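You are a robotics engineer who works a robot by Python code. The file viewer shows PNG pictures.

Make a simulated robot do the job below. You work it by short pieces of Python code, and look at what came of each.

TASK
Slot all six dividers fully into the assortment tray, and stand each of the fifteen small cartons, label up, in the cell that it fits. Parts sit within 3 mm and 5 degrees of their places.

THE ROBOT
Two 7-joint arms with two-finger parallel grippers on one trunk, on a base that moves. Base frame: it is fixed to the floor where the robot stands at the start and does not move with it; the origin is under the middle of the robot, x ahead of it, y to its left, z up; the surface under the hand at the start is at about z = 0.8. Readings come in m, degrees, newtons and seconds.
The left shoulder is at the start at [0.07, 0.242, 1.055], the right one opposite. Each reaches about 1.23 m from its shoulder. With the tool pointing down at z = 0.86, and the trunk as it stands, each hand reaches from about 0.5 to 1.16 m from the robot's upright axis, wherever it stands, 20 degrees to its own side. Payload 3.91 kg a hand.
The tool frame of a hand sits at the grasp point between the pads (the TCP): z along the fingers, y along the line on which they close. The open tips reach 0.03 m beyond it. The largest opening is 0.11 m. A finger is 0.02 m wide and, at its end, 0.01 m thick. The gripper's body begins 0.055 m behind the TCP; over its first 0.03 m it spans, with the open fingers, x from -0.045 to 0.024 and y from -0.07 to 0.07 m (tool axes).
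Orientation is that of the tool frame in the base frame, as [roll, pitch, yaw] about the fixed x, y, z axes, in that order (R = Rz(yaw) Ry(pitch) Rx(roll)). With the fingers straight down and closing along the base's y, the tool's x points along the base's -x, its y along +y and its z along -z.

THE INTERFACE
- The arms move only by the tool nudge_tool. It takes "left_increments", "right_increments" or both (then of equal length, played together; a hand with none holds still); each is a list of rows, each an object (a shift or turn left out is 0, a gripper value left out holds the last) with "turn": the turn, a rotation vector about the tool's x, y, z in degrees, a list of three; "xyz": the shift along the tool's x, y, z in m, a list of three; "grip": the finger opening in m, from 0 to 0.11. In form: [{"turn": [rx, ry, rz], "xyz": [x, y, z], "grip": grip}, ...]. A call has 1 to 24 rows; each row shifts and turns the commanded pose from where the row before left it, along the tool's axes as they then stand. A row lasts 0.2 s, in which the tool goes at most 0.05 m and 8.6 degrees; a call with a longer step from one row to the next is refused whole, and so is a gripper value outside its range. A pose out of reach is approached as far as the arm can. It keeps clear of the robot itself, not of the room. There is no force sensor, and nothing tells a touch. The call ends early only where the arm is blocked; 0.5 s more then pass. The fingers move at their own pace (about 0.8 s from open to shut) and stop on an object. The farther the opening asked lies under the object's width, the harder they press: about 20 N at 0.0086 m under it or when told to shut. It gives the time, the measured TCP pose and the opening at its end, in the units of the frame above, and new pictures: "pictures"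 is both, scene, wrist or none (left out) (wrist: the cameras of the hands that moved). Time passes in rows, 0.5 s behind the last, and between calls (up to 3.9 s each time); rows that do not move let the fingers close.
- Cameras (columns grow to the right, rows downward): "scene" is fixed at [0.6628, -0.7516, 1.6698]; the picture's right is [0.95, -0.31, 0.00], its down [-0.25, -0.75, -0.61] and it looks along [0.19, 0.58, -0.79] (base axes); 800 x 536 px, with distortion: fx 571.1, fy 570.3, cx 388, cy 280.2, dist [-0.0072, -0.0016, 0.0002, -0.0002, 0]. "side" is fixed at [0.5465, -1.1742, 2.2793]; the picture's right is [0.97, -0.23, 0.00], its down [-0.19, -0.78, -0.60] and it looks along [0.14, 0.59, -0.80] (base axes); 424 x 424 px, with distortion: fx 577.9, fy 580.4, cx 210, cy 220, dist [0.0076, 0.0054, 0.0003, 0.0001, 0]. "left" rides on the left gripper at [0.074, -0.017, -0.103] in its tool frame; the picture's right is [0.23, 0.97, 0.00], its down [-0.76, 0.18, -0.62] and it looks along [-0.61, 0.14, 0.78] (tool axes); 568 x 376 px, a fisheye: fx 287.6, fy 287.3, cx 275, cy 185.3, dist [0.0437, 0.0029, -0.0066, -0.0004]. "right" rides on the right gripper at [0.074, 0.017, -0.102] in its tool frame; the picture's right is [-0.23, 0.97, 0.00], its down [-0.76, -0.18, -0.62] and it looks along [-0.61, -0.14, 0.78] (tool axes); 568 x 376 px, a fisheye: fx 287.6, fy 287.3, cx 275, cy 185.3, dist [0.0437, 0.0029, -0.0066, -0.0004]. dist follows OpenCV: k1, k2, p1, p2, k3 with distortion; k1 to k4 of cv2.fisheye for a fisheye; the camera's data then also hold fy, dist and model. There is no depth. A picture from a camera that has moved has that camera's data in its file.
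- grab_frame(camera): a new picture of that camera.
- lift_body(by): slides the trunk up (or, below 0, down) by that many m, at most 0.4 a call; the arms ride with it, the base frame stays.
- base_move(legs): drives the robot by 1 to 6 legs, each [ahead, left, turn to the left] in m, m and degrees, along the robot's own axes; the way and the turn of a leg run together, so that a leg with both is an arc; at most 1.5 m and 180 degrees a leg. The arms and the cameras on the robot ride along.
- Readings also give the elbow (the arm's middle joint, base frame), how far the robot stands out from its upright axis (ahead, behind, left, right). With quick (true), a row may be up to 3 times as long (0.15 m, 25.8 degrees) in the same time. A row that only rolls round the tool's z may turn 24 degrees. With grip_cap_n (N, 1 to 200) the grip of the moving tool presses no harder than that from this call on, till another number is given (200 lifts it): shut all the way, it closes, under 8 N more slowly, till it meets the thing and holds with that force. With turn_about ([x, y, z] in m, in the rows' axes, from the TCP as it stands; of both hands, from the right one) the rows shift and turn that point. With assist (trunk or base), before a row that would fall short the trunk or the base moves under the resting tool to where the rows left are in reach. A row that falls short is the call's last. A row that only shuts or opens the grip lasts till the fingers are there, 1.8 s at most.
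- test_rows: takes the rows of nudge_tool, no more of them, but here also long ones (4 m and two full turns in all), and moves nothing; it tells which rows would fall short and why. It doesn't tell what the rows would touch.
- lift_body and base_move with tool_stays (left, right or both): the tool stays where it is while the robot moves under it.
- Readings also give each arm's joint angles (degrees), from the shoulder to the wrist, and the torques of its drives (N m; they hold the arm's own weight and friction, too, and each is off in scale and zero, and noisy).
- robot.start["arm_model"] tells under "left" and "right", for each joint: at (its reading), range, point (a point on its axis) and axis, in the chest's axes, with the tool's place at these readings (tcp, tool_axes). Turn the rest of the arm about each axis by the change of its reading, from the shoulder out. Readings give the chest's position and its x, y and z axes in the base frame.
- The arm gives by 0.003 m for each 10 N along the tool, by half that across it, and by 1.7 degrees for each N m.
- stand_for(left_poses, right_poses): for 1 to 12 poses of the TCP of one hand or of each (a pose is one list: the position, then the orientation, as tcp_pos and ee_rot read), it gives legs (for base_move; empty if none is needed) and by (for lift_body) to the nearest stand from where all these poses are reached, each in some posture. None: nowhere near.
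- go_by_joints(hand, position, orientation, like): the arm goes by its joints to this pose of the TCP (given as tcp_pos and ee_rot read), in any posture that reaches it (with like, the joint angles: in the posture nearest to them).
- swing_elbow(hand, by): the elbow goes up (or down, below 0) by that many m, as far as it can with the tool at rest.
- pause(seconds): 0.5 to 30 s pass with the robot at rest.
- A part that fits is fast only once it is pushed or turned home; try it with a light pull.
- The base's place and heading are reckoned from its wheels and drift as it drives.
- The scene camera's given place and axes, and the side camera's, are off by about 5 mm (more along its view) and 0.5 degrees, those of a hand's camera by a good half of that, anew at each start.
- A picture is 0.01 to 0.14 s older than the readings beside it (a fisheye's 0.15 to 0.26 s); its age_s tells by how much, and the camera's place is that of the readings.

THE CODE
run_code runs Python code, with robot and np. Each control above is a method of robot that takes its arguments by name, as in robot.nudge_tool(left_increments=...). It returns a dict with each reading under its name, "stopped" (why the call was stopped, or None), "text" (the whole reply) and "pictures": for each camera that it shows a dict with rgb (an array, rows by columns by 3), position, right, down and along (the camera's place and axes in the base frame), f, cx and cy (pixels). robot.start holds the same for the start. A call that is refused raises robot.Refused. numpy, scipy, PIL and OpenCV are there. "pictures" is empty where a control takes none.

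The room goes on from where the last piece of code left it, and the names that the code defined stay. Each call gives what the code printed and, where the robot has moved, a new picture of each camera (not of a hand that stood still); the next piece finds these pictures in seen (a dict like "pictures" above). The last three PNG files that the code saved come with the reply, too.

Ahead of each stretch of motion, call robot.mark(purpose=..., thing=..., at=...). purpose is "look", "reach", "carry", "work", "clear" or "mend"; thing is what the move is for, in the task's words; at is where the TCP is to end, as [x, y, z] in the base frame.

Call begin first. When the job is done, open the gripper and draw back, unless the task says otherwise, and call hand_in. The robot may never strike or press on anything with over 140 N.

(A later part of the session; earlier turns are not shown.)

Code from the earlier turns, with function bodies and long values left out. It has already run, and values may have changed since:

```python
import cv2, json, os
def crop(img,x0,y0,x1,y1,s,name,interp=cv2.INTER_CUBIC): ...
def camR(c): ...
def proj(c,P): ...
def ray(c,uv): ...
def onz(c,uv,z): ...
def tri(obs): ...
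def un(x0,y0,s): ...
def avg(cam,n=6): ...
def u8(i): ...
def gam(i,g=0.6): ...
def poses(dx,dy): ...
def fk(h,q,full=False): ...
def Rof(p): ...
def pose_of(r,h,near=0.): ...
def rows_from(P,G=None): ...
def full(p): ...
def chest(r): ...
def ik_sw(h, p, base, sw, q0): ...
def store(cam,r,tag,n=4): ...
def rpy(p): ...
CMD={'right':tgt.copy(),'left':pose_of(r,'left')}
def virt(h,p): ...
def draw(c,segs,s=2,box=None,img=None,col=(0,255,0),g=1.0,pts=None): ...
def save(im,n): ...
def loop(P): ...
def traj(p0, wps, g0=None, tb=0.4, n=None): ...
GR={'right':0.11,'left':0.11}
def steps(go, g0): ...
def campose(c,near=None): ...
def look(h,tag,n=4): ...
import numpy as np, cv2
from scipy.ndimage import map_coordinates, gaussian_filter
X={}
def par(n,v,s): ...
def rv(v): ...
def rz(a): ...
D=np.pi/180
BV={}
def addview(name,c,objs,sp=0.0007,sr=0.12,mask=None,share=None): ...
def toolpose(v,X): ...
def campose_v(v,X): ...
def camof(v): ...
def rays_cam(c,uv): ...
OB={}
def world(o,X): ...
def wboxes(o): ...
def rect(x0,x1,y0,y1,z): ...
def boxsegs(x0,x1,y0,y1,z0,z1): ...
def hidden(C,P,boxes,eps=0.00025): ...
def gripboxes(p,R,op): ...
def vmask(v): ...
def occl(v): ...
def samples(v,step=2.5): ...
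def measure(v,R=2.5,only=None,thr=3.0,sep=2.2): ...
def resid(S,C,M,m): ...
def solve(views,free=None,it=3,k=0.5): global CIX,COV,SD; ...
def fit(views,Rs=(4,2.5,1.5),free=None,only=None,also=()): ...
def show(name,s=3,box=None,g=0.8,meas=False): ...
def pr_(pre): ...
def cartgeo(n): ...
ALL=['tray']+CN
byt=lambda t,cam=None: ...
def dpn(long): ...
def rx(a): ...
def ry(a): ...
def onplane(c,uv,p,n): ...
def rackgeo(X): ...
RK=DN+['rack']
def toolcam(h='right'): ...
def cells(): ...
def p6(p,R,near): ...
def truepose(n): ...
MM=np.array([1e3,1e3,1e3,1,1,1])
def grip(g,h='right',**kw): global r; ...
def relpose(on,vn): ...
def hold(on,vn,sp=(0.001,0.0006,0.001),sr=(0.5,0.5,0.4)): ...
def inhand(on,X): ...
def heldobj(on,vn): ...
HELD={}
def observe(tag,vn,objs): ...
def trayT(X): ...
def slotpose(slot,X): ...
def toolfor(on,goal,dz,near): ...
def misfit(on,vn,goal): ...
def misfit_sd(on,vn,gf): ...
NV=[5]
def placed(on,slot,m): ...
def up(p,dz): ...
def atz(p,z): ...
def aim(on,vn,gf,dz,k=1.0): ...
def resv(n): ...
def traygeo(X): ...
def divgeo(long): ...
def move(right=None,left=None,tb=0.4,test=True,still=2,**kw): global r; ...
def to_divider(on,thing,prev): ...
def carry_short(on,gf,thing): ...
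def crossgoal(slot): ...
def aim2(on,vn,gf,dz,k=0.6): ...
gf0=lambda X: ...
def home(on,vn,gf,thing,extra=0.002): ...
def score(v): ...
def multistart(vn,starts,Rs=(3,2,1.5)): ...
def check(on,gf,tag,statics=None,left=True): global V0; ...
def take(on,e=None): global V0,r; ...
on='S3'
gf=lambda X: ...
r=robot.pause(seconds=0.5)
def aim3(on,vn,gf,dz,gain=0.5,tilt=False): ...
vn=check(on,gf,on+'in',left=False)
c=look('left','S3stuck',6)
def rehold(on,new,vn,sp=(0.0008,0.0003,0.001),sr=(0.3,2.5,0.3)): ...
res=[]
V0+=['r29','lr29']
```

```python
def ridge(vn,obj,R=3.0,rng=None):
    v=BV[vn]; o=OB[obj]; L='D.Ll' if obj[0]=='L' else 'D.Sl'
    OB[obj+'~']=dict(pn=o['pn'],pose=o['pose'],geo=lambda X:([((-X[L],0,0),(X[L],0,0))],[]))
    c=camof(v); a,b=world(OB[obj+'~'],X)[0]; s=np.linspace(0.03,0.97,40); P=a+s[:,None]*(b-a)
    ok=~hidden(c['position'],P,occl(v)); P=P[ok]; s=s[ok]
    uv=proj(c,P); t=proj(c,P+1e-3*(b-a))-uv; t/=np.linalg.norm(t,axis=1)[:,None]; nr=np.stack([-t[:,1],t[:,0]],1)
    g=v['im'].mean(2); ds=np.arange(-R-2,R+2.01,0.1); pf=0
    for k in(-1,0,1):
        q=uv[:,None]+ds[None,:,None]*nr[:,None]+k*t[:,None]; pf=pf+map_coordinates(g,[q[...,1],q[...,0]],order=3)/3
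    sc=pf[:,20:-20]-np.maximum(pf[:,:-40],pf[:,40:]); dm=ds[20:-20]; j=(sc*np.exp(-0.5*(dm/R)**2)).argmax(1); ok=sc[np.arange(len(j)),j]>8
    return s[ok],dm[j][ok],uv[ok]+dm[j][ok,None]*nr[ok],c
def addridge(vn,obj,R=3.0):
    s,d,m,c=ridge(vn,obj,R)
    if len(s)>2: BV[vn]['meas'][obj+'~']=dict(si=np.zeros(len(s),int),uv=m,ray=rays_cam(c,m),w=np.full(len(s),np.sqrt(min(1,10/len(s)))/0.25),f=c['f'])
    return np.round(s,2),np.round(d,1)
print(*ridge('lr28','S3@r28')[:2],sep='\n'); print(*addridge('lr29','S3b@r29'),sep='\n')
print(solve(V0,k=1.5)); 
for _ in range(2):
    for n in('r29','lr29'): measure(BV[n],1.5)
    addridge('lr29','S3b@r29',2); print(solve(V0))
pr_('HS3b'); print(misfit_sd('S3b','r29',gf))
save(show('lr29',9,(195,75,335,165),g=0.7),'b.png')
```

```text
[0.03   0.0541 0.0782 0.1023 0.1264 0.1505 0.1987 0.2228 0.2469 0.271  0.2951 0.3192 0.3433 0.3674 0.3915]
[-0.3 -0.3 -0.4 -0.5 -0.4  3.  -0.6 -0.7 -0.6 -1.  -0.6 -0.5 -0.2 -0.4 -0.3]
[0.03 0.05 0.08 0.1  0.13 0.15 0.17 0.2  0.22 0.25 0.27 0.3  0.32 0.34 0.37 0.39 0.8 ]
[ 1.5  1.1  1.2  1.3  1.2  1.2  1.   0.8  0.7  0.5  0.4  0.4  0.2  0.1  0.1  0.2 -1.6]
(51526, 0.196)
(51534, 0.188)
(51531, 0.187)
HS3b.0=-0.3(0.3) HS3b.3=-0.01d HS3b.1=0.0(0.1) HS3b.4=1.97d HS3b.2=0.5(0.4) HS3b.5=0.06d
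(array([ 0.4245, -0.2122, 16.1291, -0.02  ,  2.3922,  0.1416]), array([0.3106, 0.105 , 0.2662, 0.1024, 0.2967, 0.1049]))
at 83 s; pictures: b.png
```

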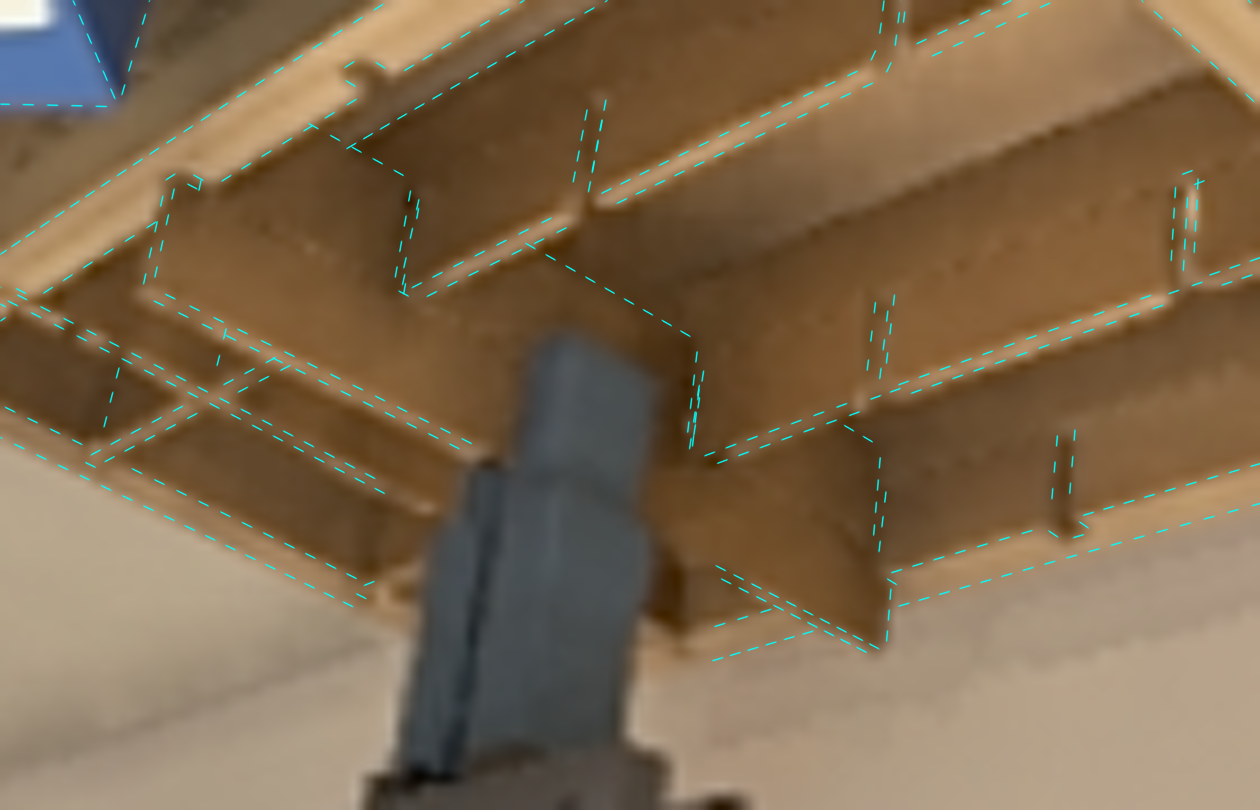

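```python
on='S3b'
a=toolfor(on,gf(X),0.0205,3); print(a,CMD['right'])
a-=np.array([0.0002,0.0006,0.0,-0.05,-0.15,0.1])
robot.mark(purpose='mend',thing='second short divider',at=[float(v) for v in a[:3]])
m=CMD['right']+(a-CMD['right'])*0.3; m[2]=CMD['right'][2]+0.004
move(right=[dict(p=m,t=0.2),dict(p=a,t=0.4)],still=3)
vn=check(on,gf,'S3level')
print(*addridge('l'+vn,on+'@'+vn),sep='\n'); solve(V0); print(misfit_sd(on,vn,gf))
save(show('l'+vn,9,(195,75,335,165),g=0.7),'b.png')
```

```text
[ 1.1032 -0.0754  0.8778  3.535   0.1564 -1.6265] [ 1.1037 -0.0762  0.8703  3.6883  0.2512  0.1788]
right 5 rows; cmd [ 1.103  -0.076   0.8778  3.585   0.3064 -1.7265] err [-1.   0.  -0.8 -0.1  0.1  0. ] open 0.0025 q [81.1, 16.1, -88.0, 75.2, 80.7, -85.3, 38.1] tq [55.6, -0.94, 19.54, 1.79]
S3level cam-implied minus cmd [-0.69  0.15 -1.22 -0.13  0.13  0.07] reading minus cmd [-1.   0.  -0.8 -0.1  0.1  0. ]
starts [2259, 2167, 1730, 1165, 1083]
S3level_l cam-implied minus cmd [-0.98  2.32 -0.07  0.05  0.18 -0.05] reading minus cmd [-0.8  2.4  0.6  0.1  0.1  0. ]
r30 (54019, 0.188)
true-cmd [-0.82 -0.03 -1.14 -0.06  0.1  -0.01]
misfit x,y,z mm / rx,ry,rz deg [-0.98 -0.57 19.28  0.27 -0.   -0.01] sd [0.24 0.09 0.19 0.08 0.22 0.08]
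[0.03 0.05 0.08 0.1  0.15 0.17 0.2  0.22 0.25 0.27 0.34 0.37 0.39 0.73 0.75]
[ 0.4  0.5  0.5  0.2  0.5  0.4  0.3  0.3  0.1 -0.  -0.5 -0.1 -0.1 -0.3  0.1]
(array([-0.894 , -0.5742, 19.2503,  0.2639,  0.2684, -0.0428]), array([0.2334, 0.087 , 0.1597, 0.0809, 0.1719, 0.0785]))
at 84 s; pictures: scene, right, side, b.png
```

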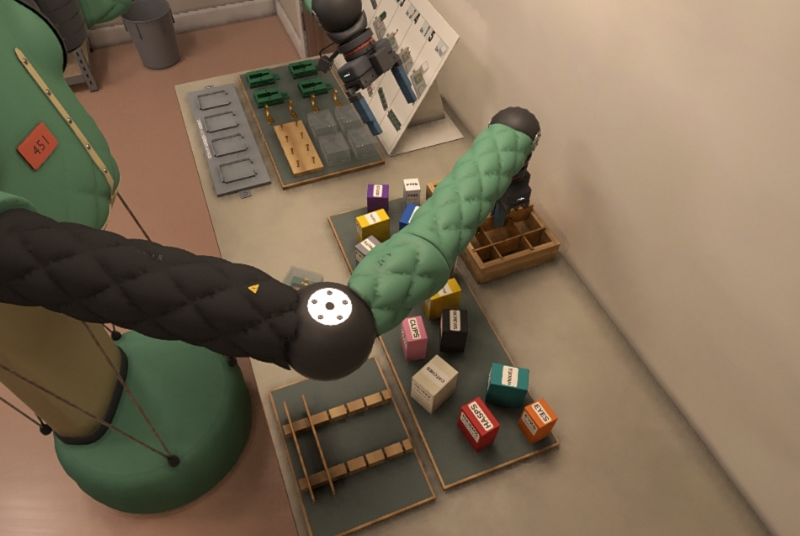

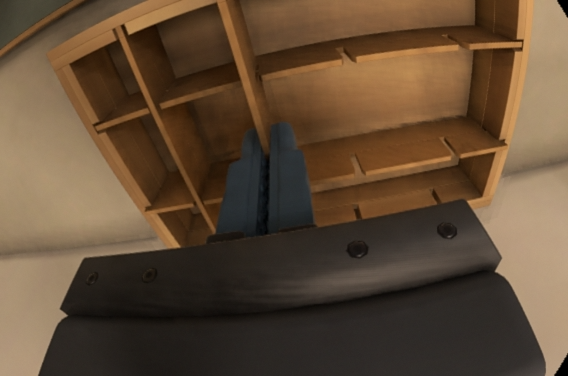

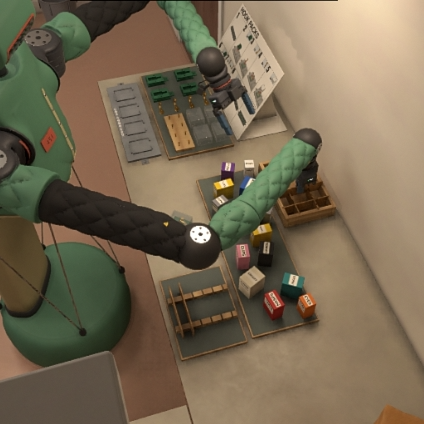

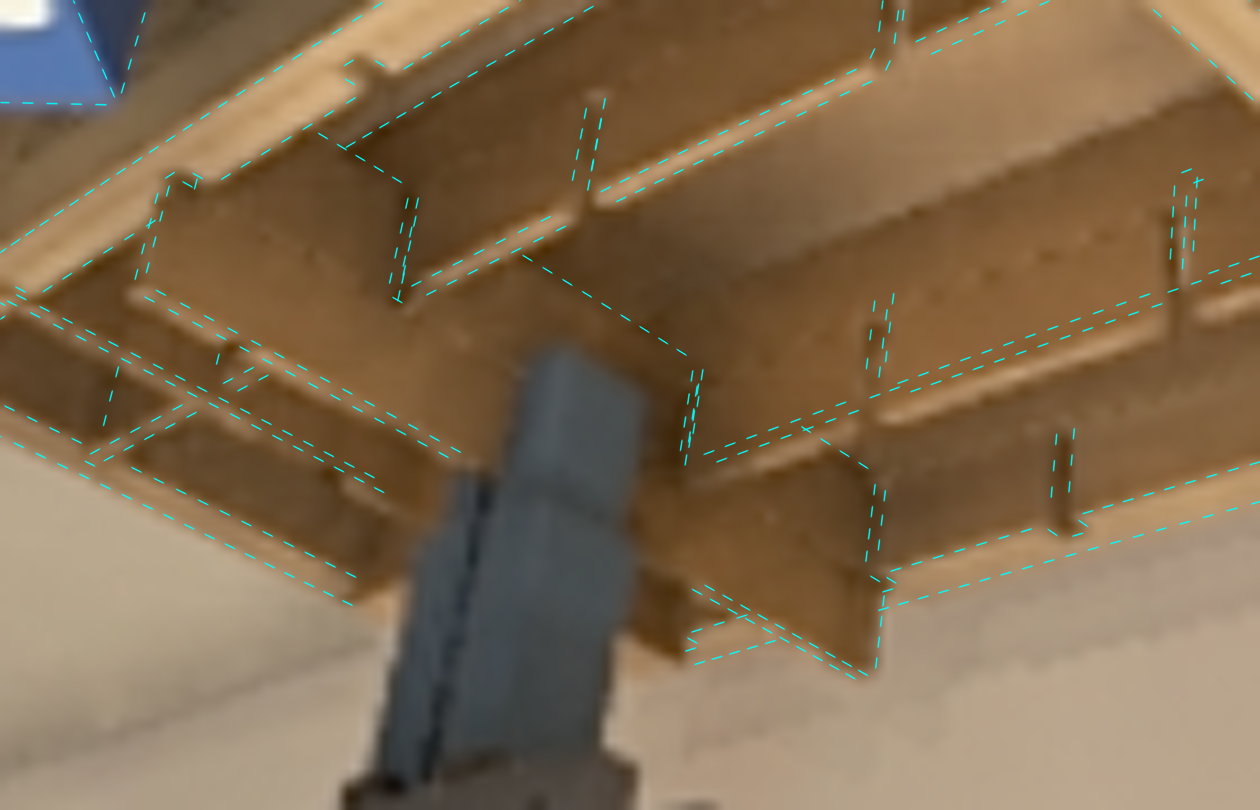

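```python
for n in('r30','lr30'):
    for o in('L1p','S4p'): BV[n]['meas'].pop(o,None)
a=CMD['right']+[0.0007,0.0004,0,0,0,-0.15]
move(right=[dict(p=a,t=0.2)],tb=0.2,still=2)
vn=check(on,gf,'S3level2',statics=ALL+['L2p'])
print(*addridge('l'+vn,on+'@'+vn),sep='\n'); solve(V0); print(misfit_sd(on,vn,gf))
BV['l'+vn]['objs']+=['L1p','S4p']
save(show('l'+vn,7,(175,55,375,175),g=0.7),'b.png')
```

```text
right 2 rows; cmd [ 1.1037 -0.0756  0.8778  3.585   0.3064 -1.8765] err [-2.2  0.  -0.2 -0.1 -0.1 -0. ] open 0.0025 q [81.1, 16.1, -88.0, 75.3, 80.4, -85.3, 38.1] tq [55.88, -1.89, 20.31, 1.14]
S3level2 cam-implied minus cmd [-0.57  0.78  0.38 -0.03 -0.06 -0.11] reading minus cmd [-2.2  0.  -0.2 -0.1 -0.1 -0. ]
starts [2245, 2244, 1871, 1148, 1035]
S3level2_l cam-implied minus cmd [-1.    2.21 -0.19  0.05  0.18 -0.05] reading minus cmd [-0.9  2.3  0.5  0.1  0.1  0. ]
r31 (56171, 0.186)
true-cmd [-1.33  0.13  0.51  0.03  0.1   0.26]
misfit x,y,z mm / rx,ry,rz deg [-0.67 -0.06 20.85  0.3   0.43  0.03] sd [0.22 0.08 0.16 0.07 0.17 0.07]
[0.03 0.08 0.1  0.13 0.15 0.17 0.2  0.22 0.25 0.27 0.3  0.32 0.34 0.37 0.39 0.75]
[ 0.2 -0.  -0.1  0.2  0.3  0.3  0.2  0.3  0.4  0.1 -0.1 -0.4 -0.3 -0.2 -0.  -0.3]
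(array([-0.623 , -0.0625, 20.8015,  0.299 ,  0.5518,  0.0188]), array([0.2138, 0.0794, 0.1417, 0.0712, 0.1525, 0.0678]))
at 85 s; pictures: scene, side, b.png
```

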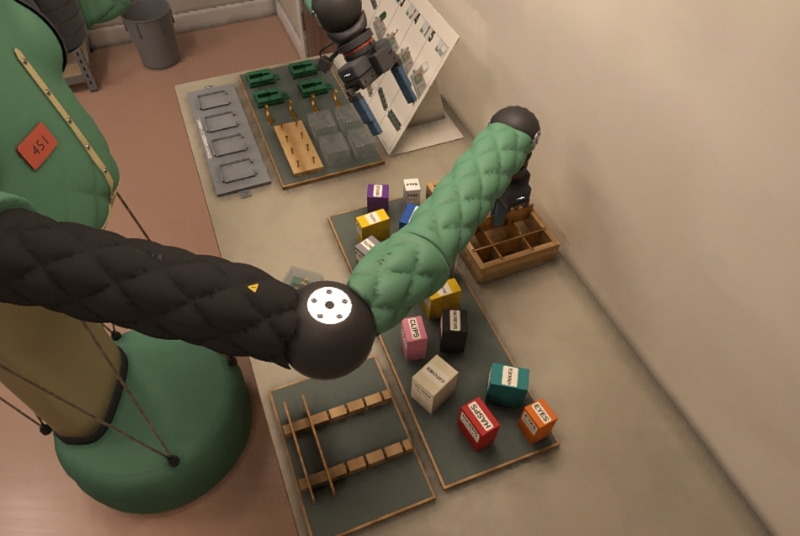

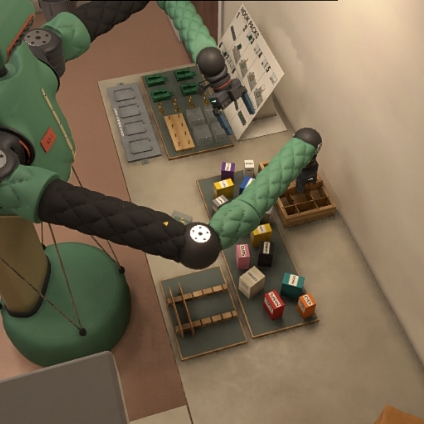

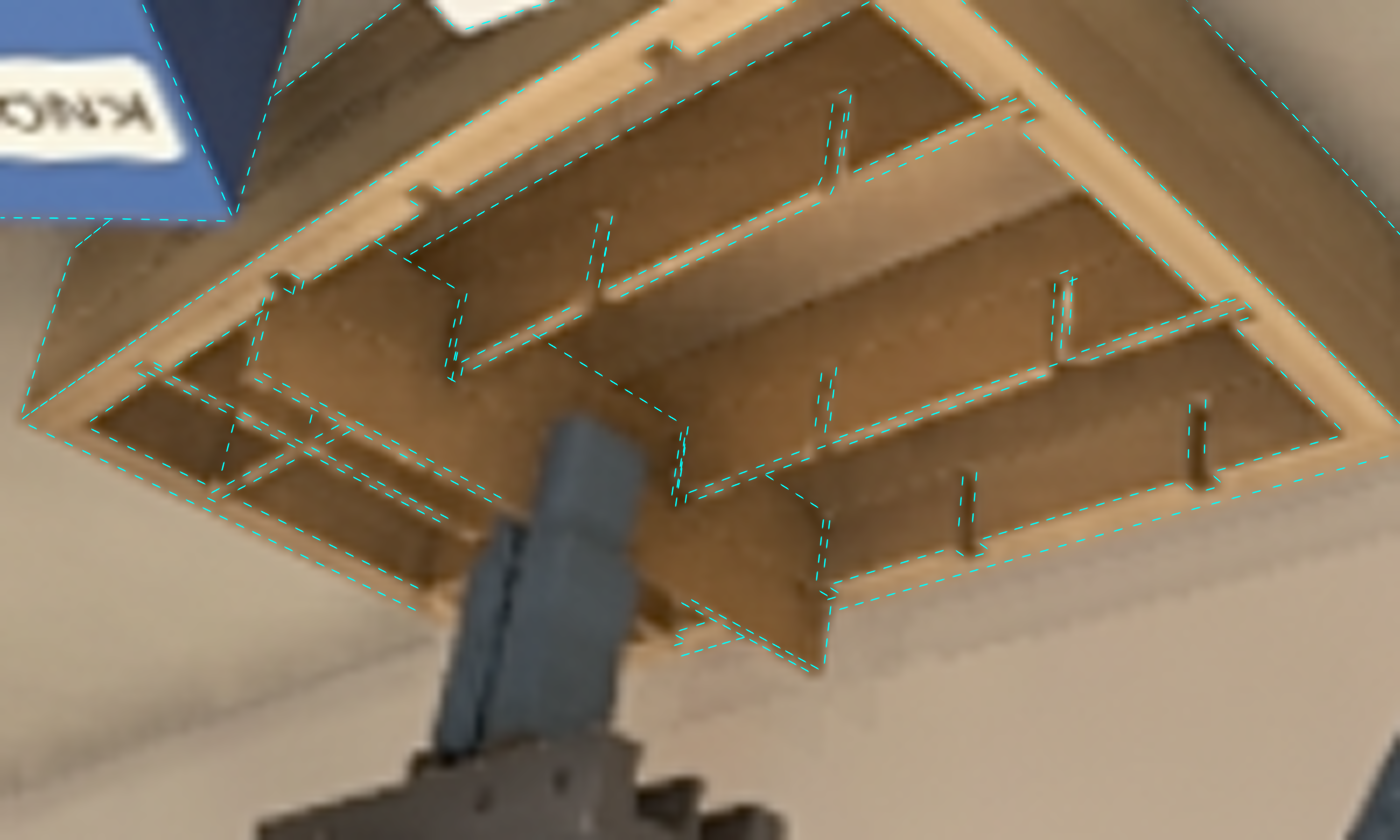

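```python
BV['l'+vn]['objs']=BV['l'+vn]['objs'][:-2]
a=CMD['right']+[0.0005,0.0,0,0,-0.1,-0.3]
robot.mark(purpose='work',thing='second short divider',at=[1.104,-0.0756,0.858])
move(right=[dict(p=a,t=0.2),dict(p=up(a,-0.0045),v=0.012)],tb=0.2,still=2)
vn=check(on,gf,'S3in2')
print(*addridge('l'+vn,on+'@'+vn),sep='\n'); solve(V0); print(misfit_sd(on,vn,gf))
save(show('l'+vn,7,(175,55,375,175),g=0.7),'b.png')
```

```text
right 4 rows; cmd [ 1.1042 -0.0756  0.8733  3.585   0.2064 -2.1765] err [-1.1  0.7  0.5 -0.1 -0.   0.3] open 0.0025 q [80.9, 15.9, -88.1, 75.0, 80.2, -85.1, 38.0] tq [56.6, -1.19, 19.81, 1.26]
S3in2 cam-implied minus cmd [-1.64 -0.01 -0.25  0.04 -0.    0.3 ] reading minus cmd [-1.1  0.7  0.5 -0.1 -0.   0.3]
starts [2940, 2910, 2853, 1604, 1459]
S3in2_l cam-implied minus cmd [-1.08  2.32 -0.07  0.05  0.18 -0.06] reading minus cmd [-0.9  2.4  0.6  0.1  0.1  0. ]
r32 (58860, 0.185)
true-cmd [-1.02  0.12 -0.02  0.07  0.07  0.21]
misfit x,y,z mm / rx,ry,rz deg [ 0.29 -0.16 15.74  0.16  0.22  0.06] sd [0.2  0.07 0.14 0.06 0.15 0.06]
[0.03 0.05 0.08 0.1  0.13 0.15 0.17 0.2  0.22 0.25 0.27 0.3  0.32 0.34 0.37 0.39]
[ 0.4  0.1 -0.2  0.2  0.2  0.7  0.4  0.2  0.1 -0.2 -0.3  0.1  0.1 -0.   0.1  0.2]
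(array([ 0.2964, -0.1611, 15.7704,  0.1563,  0.2588,  0.0584]), array([0.2002, 0.0704, 0.1312, 0.0623, 0.1424, 0.0607]))
at 86 s; pictures: scene, right, side, b.png
```

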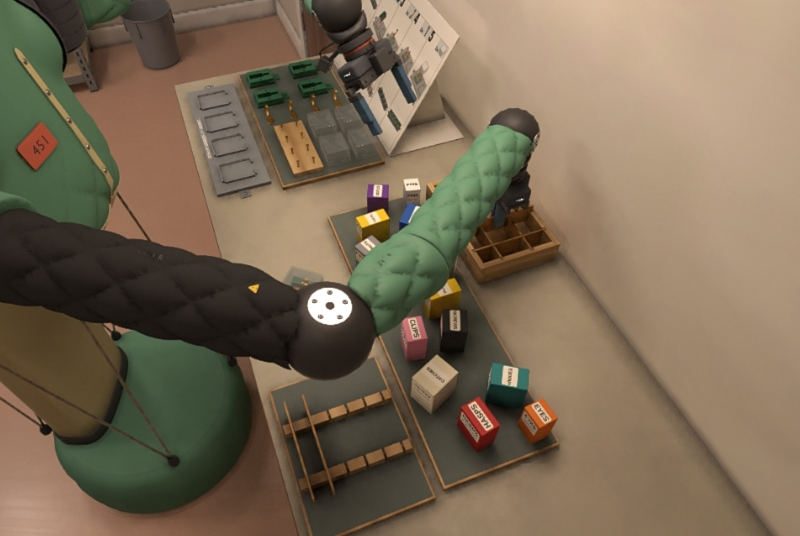

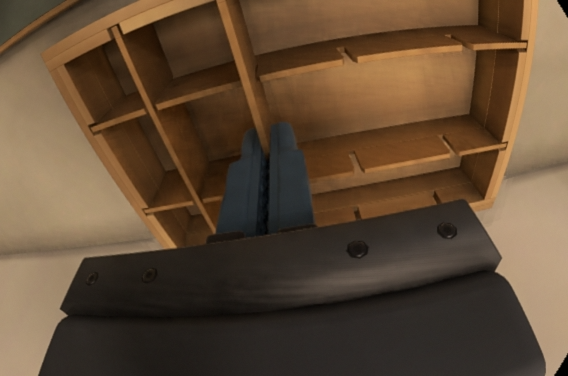

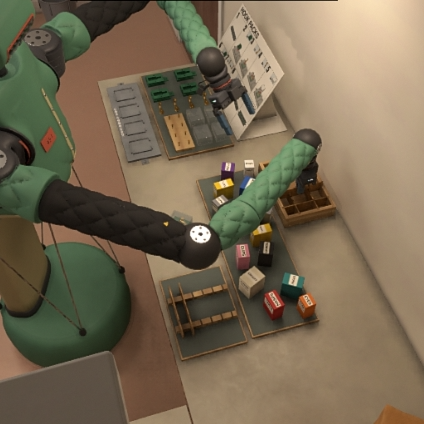

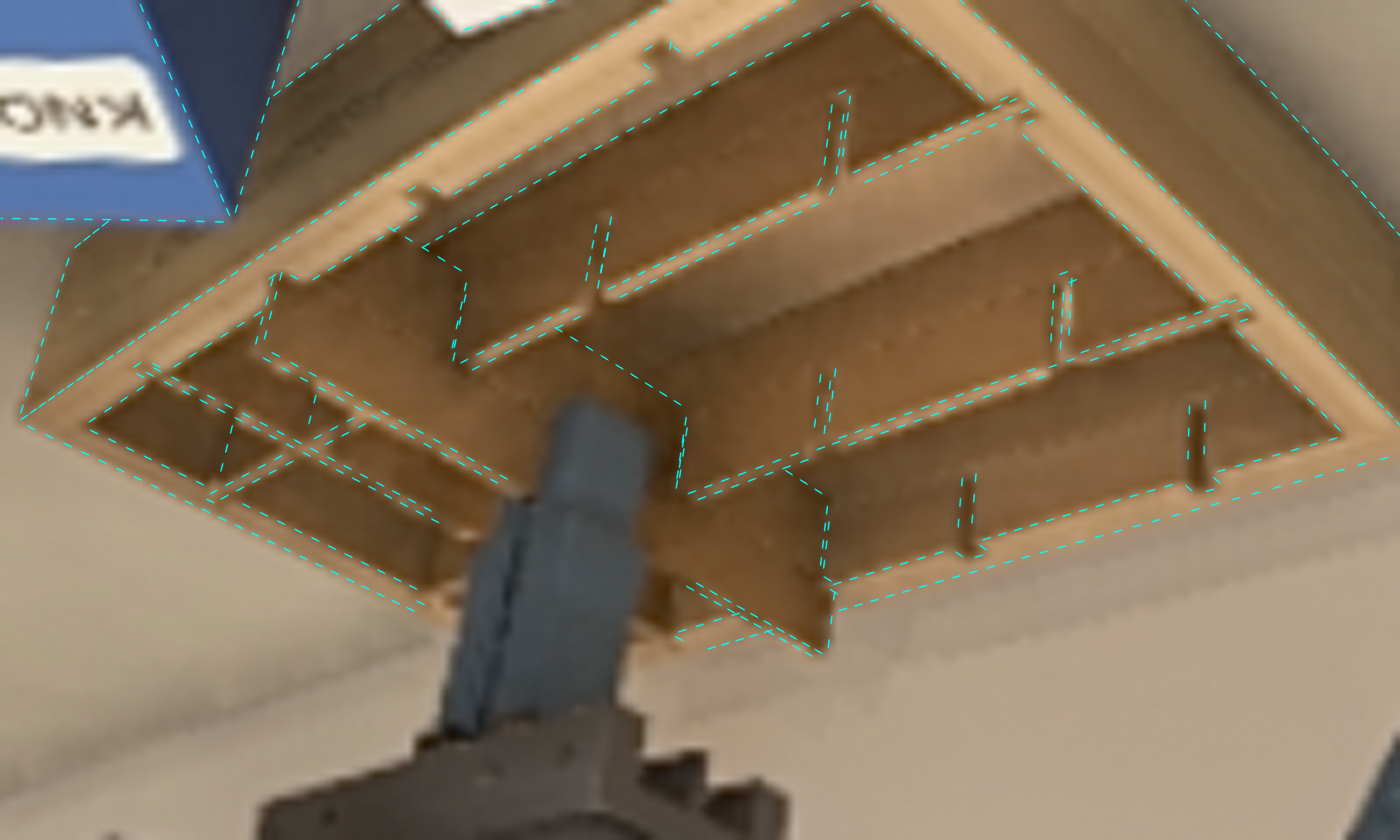

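```python
vn=home(on,vn,gf,'second short divider')
save(show('l'+vn,7,(175,55,375,175),g=0.7),'b.png')
```

```text
right 5 rows; cmd [ 1.1036 -0.0755  0.8555  3.5792  0.2064 -2.1765] err [-0.6  0.4  1.7  0.   0.1 -0.1] open 0.0025 q [80.4, 15.8, -89.2, 74.6, 80.0, -83.5, 37.9] tq [52.02, -1.2, 17.55, 0.47]
S3bhome cam-implied minus cmd [-0.13 -0.16  2.47  0.04 -0.04 -0.09] reading minus cmd [-0.6  0.4  1.7  0.   0.1 -0.1]
starts [2943, 2942, 2003, 1973, 1545]
S3bhome_l cam-implied minus cmd [-1.17  2.32 -0.06  0.04  0.19 -0.06] reading minus cmd [-1.1  2.4  0.7  0.1  0.2  0. ]
r33 (61558, 0.184)
true-cmd [-0.48 -0.13  1.3   0.08  0.06 -0.01]
misfit x,y,z mm / rx,ry,rz deg [ 0.39 -0.29 -0.7   0.15  0.02  0.07] sd [0.18 0.06 0.13 0.06 0.14 0.06]
at 88 s; pictures: scene, right, side, b.png
```

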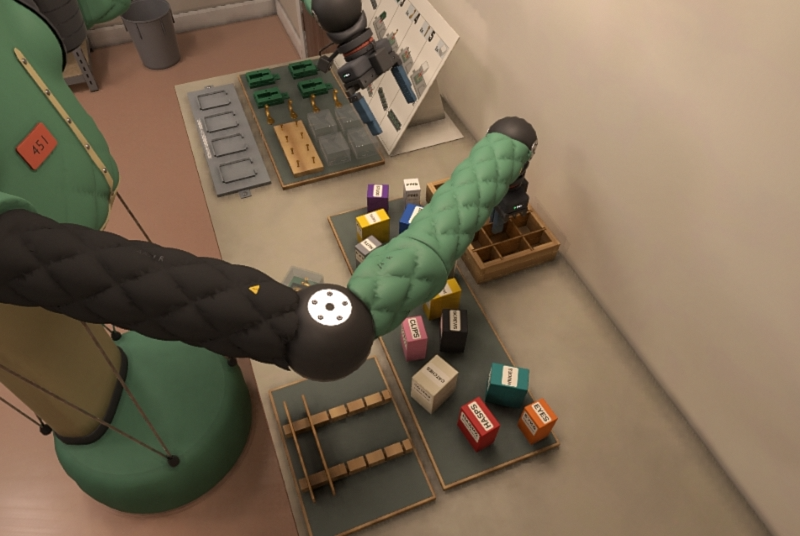

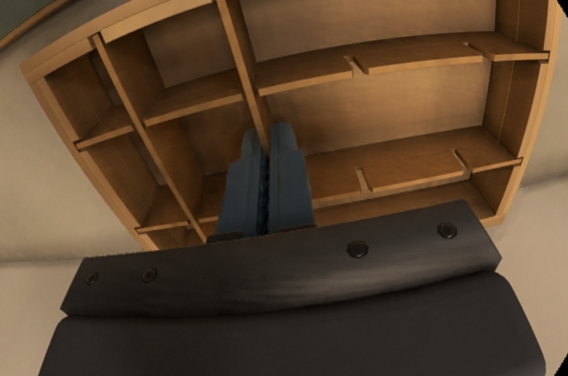

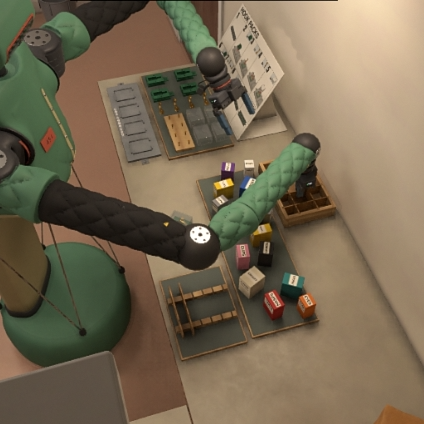

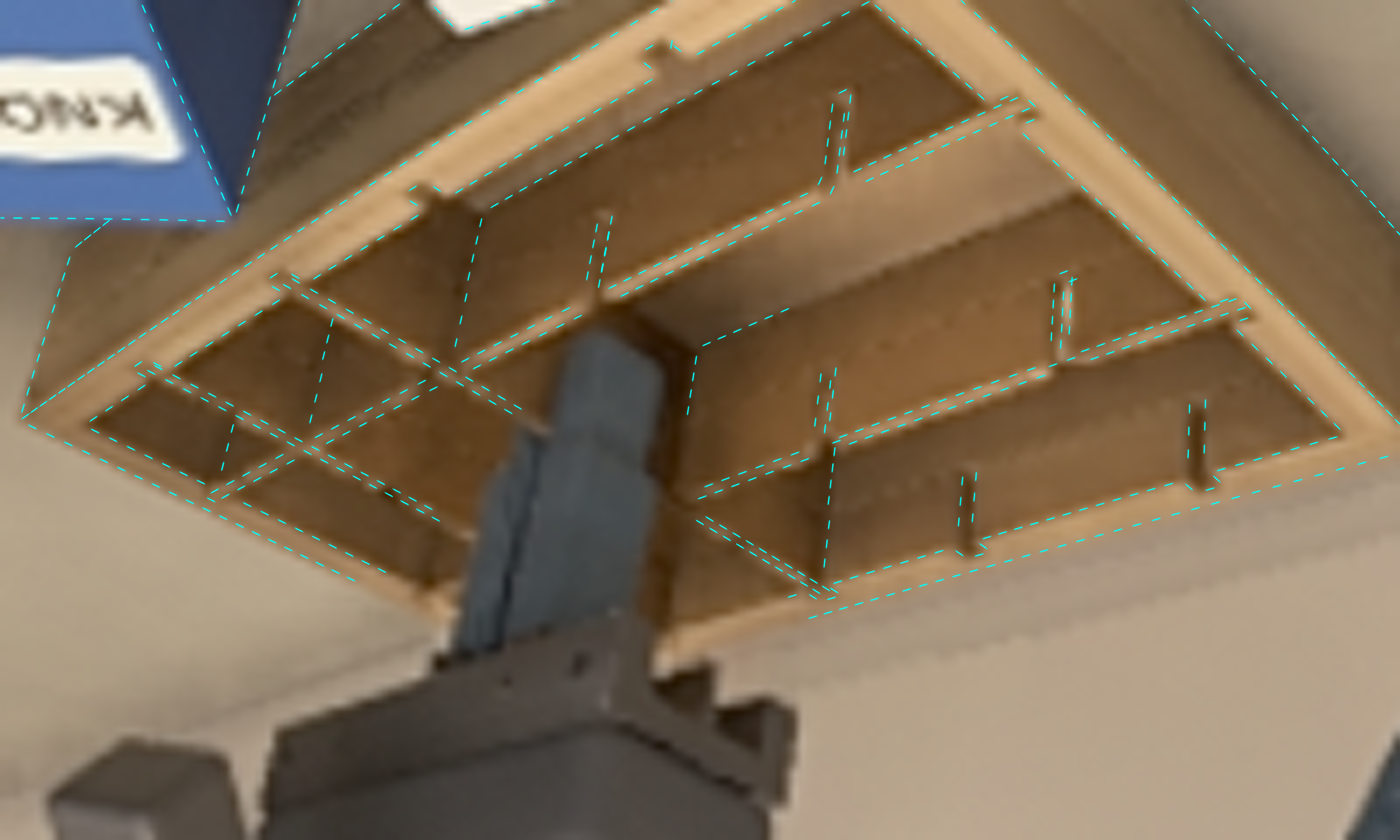

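```python
OB['S3']['geo']=OB['S3b']['geo']
placed('S3','v2',misfit(on,vn,gf(X))*[1,1,0.5,1,1,1])
for n in['r29','lr29','r30','lr30','lr31','r31','lr32','lr28']: V0.remove(n)
def to_divider(on,thing,prev):
    robot.mark(purpose='clear',thing=prev,at=[float(CMD['right'][0]),float(CMD['right'][1]),0.92])
    grip(0.018)
    p=CMD['right'].copy()
    tg=full([X[on+'.x'],X[on+'.y'],X['D.z']+0.008,X[on+'.yaw']/D])
    robot.mark(purpose='reach',thing=thing,at=[float(v) for v in tg[:3]])
    g=tg-np.array([-0.0003,-0.0005,0.0005,0,0,0])
    a=atz(p,0.94)+[-0.03,-0.03,0,0,0,0]; a[4:]=0; b=atz(g,0.94)+[0.025,0.02,0,0,0,0]
    move(right=[dict(p=atz(p,0.895),v=0.15),dict(p=a),dict(p=b),dict(p=atz(g,0.90),v=0.13),dict(p=g,v=0.08)],still=4)
    vn=check(None,None,'at'+on,statics=ALL+RK,left=False)
    tg=full([X[on+'.x'],X[on+'.y'],X['D.z']+0.008,X[on+'.yaw']/D]); e=truepose(vn)-tg
    print('error in divider axes',rz(X[on+'.yaw']).T@e[:3]*1e3,e[3:])
    return vn,e
on='S2'
vn,e=to_divider(on,'third short divider','second short divider')
print(r['right_elbow'])
save(show(vn,2.5,(0,0,568,250)),'a.png')
```

```text
grip 0.018 -> 0.0185 None
right 21 rows; cmd [ 0.6571 -0.4057  0.86   93.2641  0.      0.    ] err [ 0.5  0.9  0.3  0.1 -0.2 -0.1] open 0.0185 q [77.7, 75.6, -91.8, 127.2, 78.9, -80.7, -58.6] tq [25.38, 6.31, 17.31, 1.34]
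atS2 cam-implied minus cmd [-0.42 -0.24 -0.22  0.19 -0.05 -0.04] reading minus cmd [ 0.5  0.9  0.3  0.1 -0.2 -0.1]
starts [1168, 1092, 1072, 1068, 1068]
r34 (52752, 0.189)
true-cmd [ 1.73  0.01 -0.51  0.33  0.07 -0.15]
error in divider axes [ 0.3536 -2.194  -0.741 ] [ 0.3602  0.0695 -0.1535]
[0.2248, -0.6546, 1.1397]
at 95 s; pictures: scene, right, side, a.png
```

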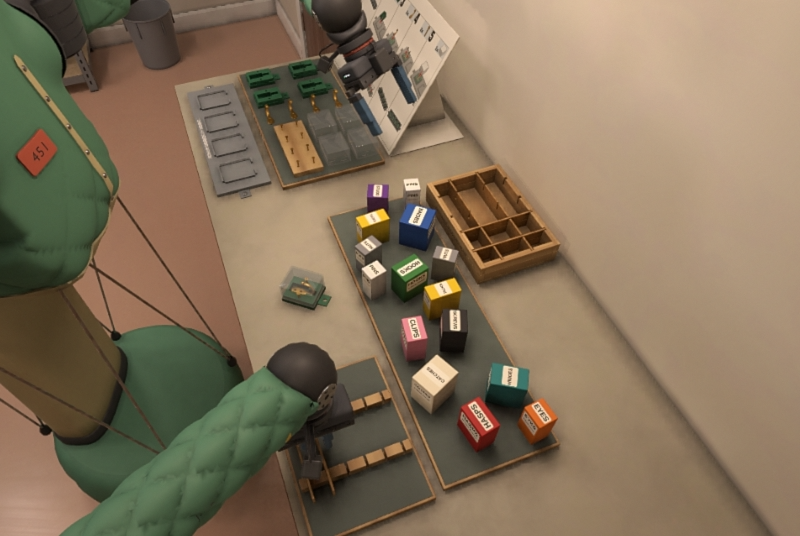

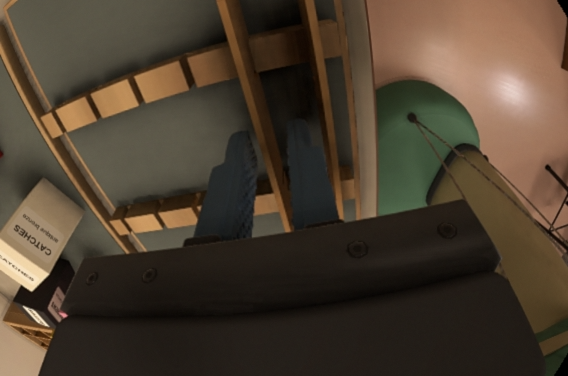

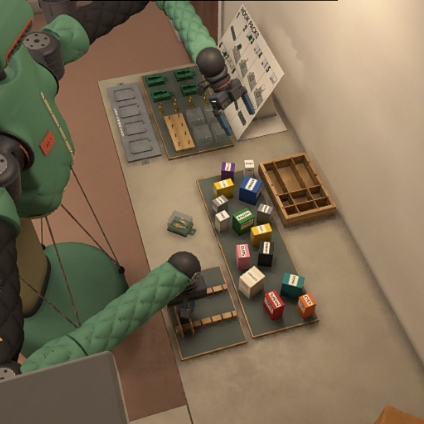

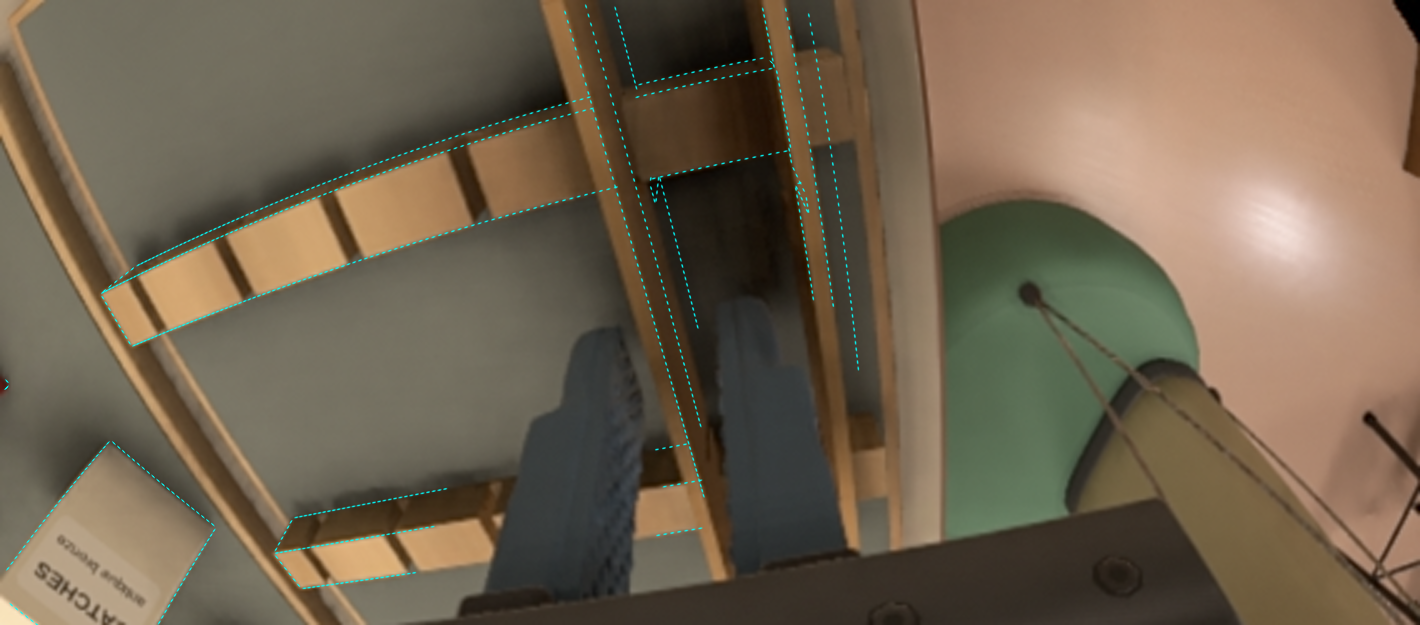

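```python
V0.remove('r34'); solve(V0)
for x in multistart('r34',[(dx*1e-3,0,0) for dx in(-3,-2,-1.5,-1,-0.5,0.5,1.5)],Rs=(1.5,1.5,1.5)): print(x)
print((truepose('r34')-CMD['right'])*MM); pr_('K.'); pr_('S2'); pr_('S1')
save(show('r34',2.5,(0,0,568,250)),'a.png')
```

```text
(1189, [1.9, -0.3, -0.7])
(1156, [1.8, -0.4, -0.5])
(1099, [-0.9, -0.7, 0.2])
(1095, [-0.9, -0.7, 0.2])
(1095, [-0.9, -0.7, 0.1])
(1095, [-0.9, -0.7, 0.2])
(703, [-3.3, -0.8, 1.1])
[ 1.9516 -0.0022 -0.6201  0.3458  0.0653 -0.1698]
K.x=714.0 K.y=-402.9 K.z=826.5 K.yaw=3.27d K.l=77.7 K.l2=85.2 K.a=37.0 K.b=52.8 K.h=15.6
S2.x=656.8 S2.y=-406.2 S2.yaw=93.27d S2.lean=-0.09d
S1.x=626.9 S1.y=-407.9 S1.yaw=-86.69d S1.lean=-0.00d
at 95 s; pictures: a.png
```

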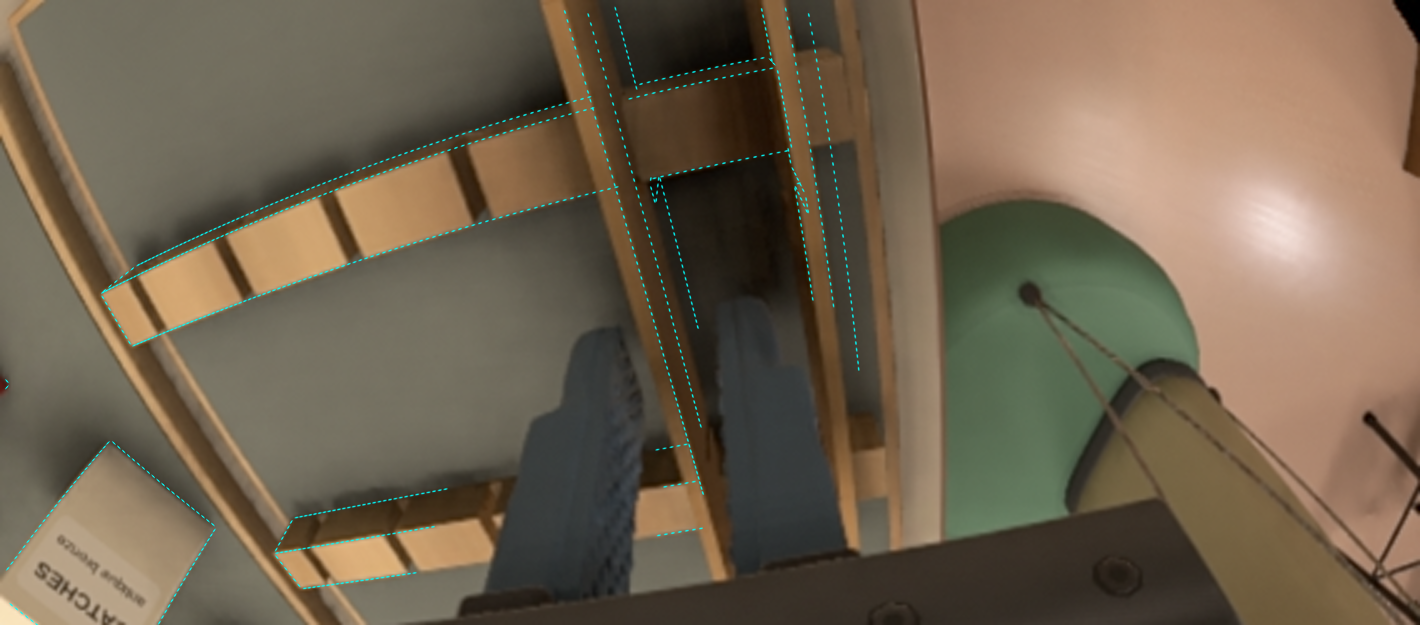

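```python
print(multistart('r34',[(-0.001,0,0)],Rs=(1.5,1.5,1.5)))
print((truepose('r34')-CMD['right'])*MM, resv('r34'))
save(show('r34',3.5,(0,0,400,250)),'a.png')
```

```text
[(1095, [-0.9, -0.7, 0.2])]
[-0.8556 -0.3791  0.2175  0.1089  0.0771 -0.2721] {'tray': (29, 0.2), 'SCREWS': (46, 0.41), 'CATCHES': (121, 0.47), 'S2': (190, 0.48), 'S1': (92, 0.26), 'rack': (383, 0.48)}
at 95 s; pictures: a.png
```

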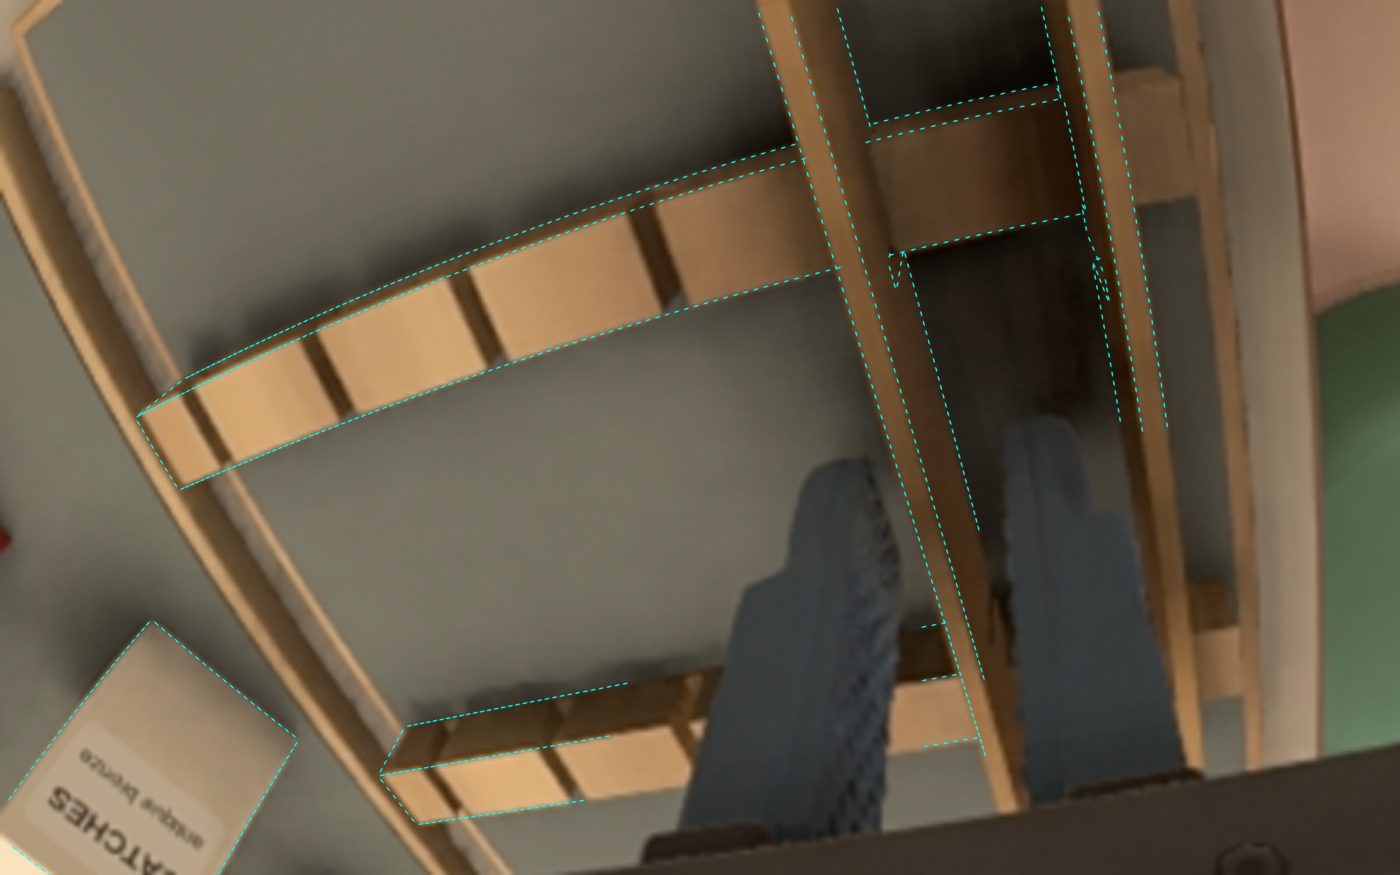

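```python
def take(on,e=None,start=None):
    global V0,r
    rows=[]
    if e is not None:
        R=Rof(CMD['right']); lat=R[:,1]*(R[:,1]@e[:3])*0.8
        if np.linalg.norm(lat)>0.0006:
            q=CMD['right'].copy(); q[:3]-=lat; q[3]-=e[3]*0.6; rows=rows_from([CMD['right'],q]); CMD['right']=q
    r=robot.nudge_tool(right_increments=rows+[{'grip':0.0},{'xyz':[0,0,0]}]); GR['right']=0.0; print('opening',r['right_opening'],r['stopped'])
    if on in RK: RK.remove(on)
    NV[0]+=1; vn='r%d'%NV[0]; c=look('right','grip'+on); v=addview(vn,c,RK+[on],sp=0.002,sr=0.15)
    p,R=OB[on]['pose'](X); lat=R[:,1]*(R[:,1]@(p-v['p0']))   # the closed fingers are centred on the divider
    print(multistart(vn,[lat+R[:,0]*k*1e-3 for k in(-1.5,0,1.5)],Rs=(2,1.5,1.5)),resv(vn))
    hold(on,vn,sp=(0.0005,0.0006,0.0006)); BV[vn]['objs']=RK+[heldobj(on,vn)]
    print(fit([vn],(1.5,),also=V0)); V0=V0+[vn]; pr_('H'+on)
    return vn
def carry_short(on,gf,thing):
    tg=toolfor(on,gf(X),0.044,3); print(tg)
    g=tg-np.array([0.0003,0.0005,-0.0005,0,0,0]); p=CMD['right'].copy()
    robot.mark(purpose='carry',thing=thing,at=[float(tg[0]),float(tg[1]),float(tg[2]-0.044)])
    a=up(p,0.092)+[0.015,0.012,0,0,0,0]; b=atz(g,0.95)+[-0.03,-0.025,0,0,0,0]
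    move(right=[dict(p=up(p,0.045),v=0.13),dict(p=a,v=0.2),dict(p=b),dict(p=up(g,0.018),v=0.11),dict(p=g,v=0.06)],still=4)
    return check(on,gf,on+'hover')
vg=take(on); save(show(vg,3.5,(0,0,400,250)),'c.png')
gf=lambda X:slotpose('v3',X)
vn=carry_short(on,gf,'third short divider')
save(show('l'+vn,7,(175,55,375,175),g=0.7),'a.png'); save(show(vn,2.5,(0,0,568,250)),'b.png')
```

```text
opening 0.0025 None
gripS2 cam-implied minus cmd [-0.55  0.02  0.23  0.1  -0.03 -0.09] reading minus cmd [-0.   0.8  1.2  0.1 -0.1 -0.1]
[(594, [-0.3, -0.5, 1.1]), (592, [-0.3, -1.3, 1.3]), (591, [-0.3, -0.5, 1.1])] {'S1': (199, 0.35), 'rack': (391, 0.55), 'S2': (116, 0.1)}
in hand [ 0.4035 -0.2967  9.4504] [ 179.9317    0.2594 -179.8379]
(52714, 0.188)
HS2.0=0.1(0.4) HS2.3=-0.06d HS2.1=0.0(0.2) HS2.4=0.06d HS2.2=-0.0(0.6) HS2.5=0.03d
[ 1.1015 -0.0312  0.9019  3.7292  0.0066  0.2034]
right 20 rows; cmd [ 1.1012 -0.0317  0.9024  3.7292  0.0066  0.2034] err [-1.1  2.   1.3  0.5 -0.2  0.1] open 0.0025 q [83.2, 12.4, -88.0, 74.2, 83.0, -88.5, 40.1] tq [55.71, -2.24, 18.97, 0.83]
S2hover cam-implied minus cmd [-0.62  0.74  0.81  0.42 -0.24  0.13] reading minus cmd [-1.1  2.   1.3  0.5 -0.2  0.1]
starts [2858, 2857, 2857, 1567, 1565]
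S2hover_l cam-implied minus cmd [-1.64  3.01  0.04  0.04  0.2  -0.11] reading minus cmd [-0.4  2.6  1.4  0.   0.1 -0.1]
r36 (55465, 0.188)
true-cmd [-0.16  2.75  0.7   0.4  -0.17 -0.06]
misfit x,y,z mm / rx,ry,rz deg [-0.06  2.57 47.05 -0.37  0.11  0.4 ] sd [0.17 0.1  0.19 0.11 0.17 0.09]
at 101 s; pictures: scene, right, side, c.png, a.png, b.png
```

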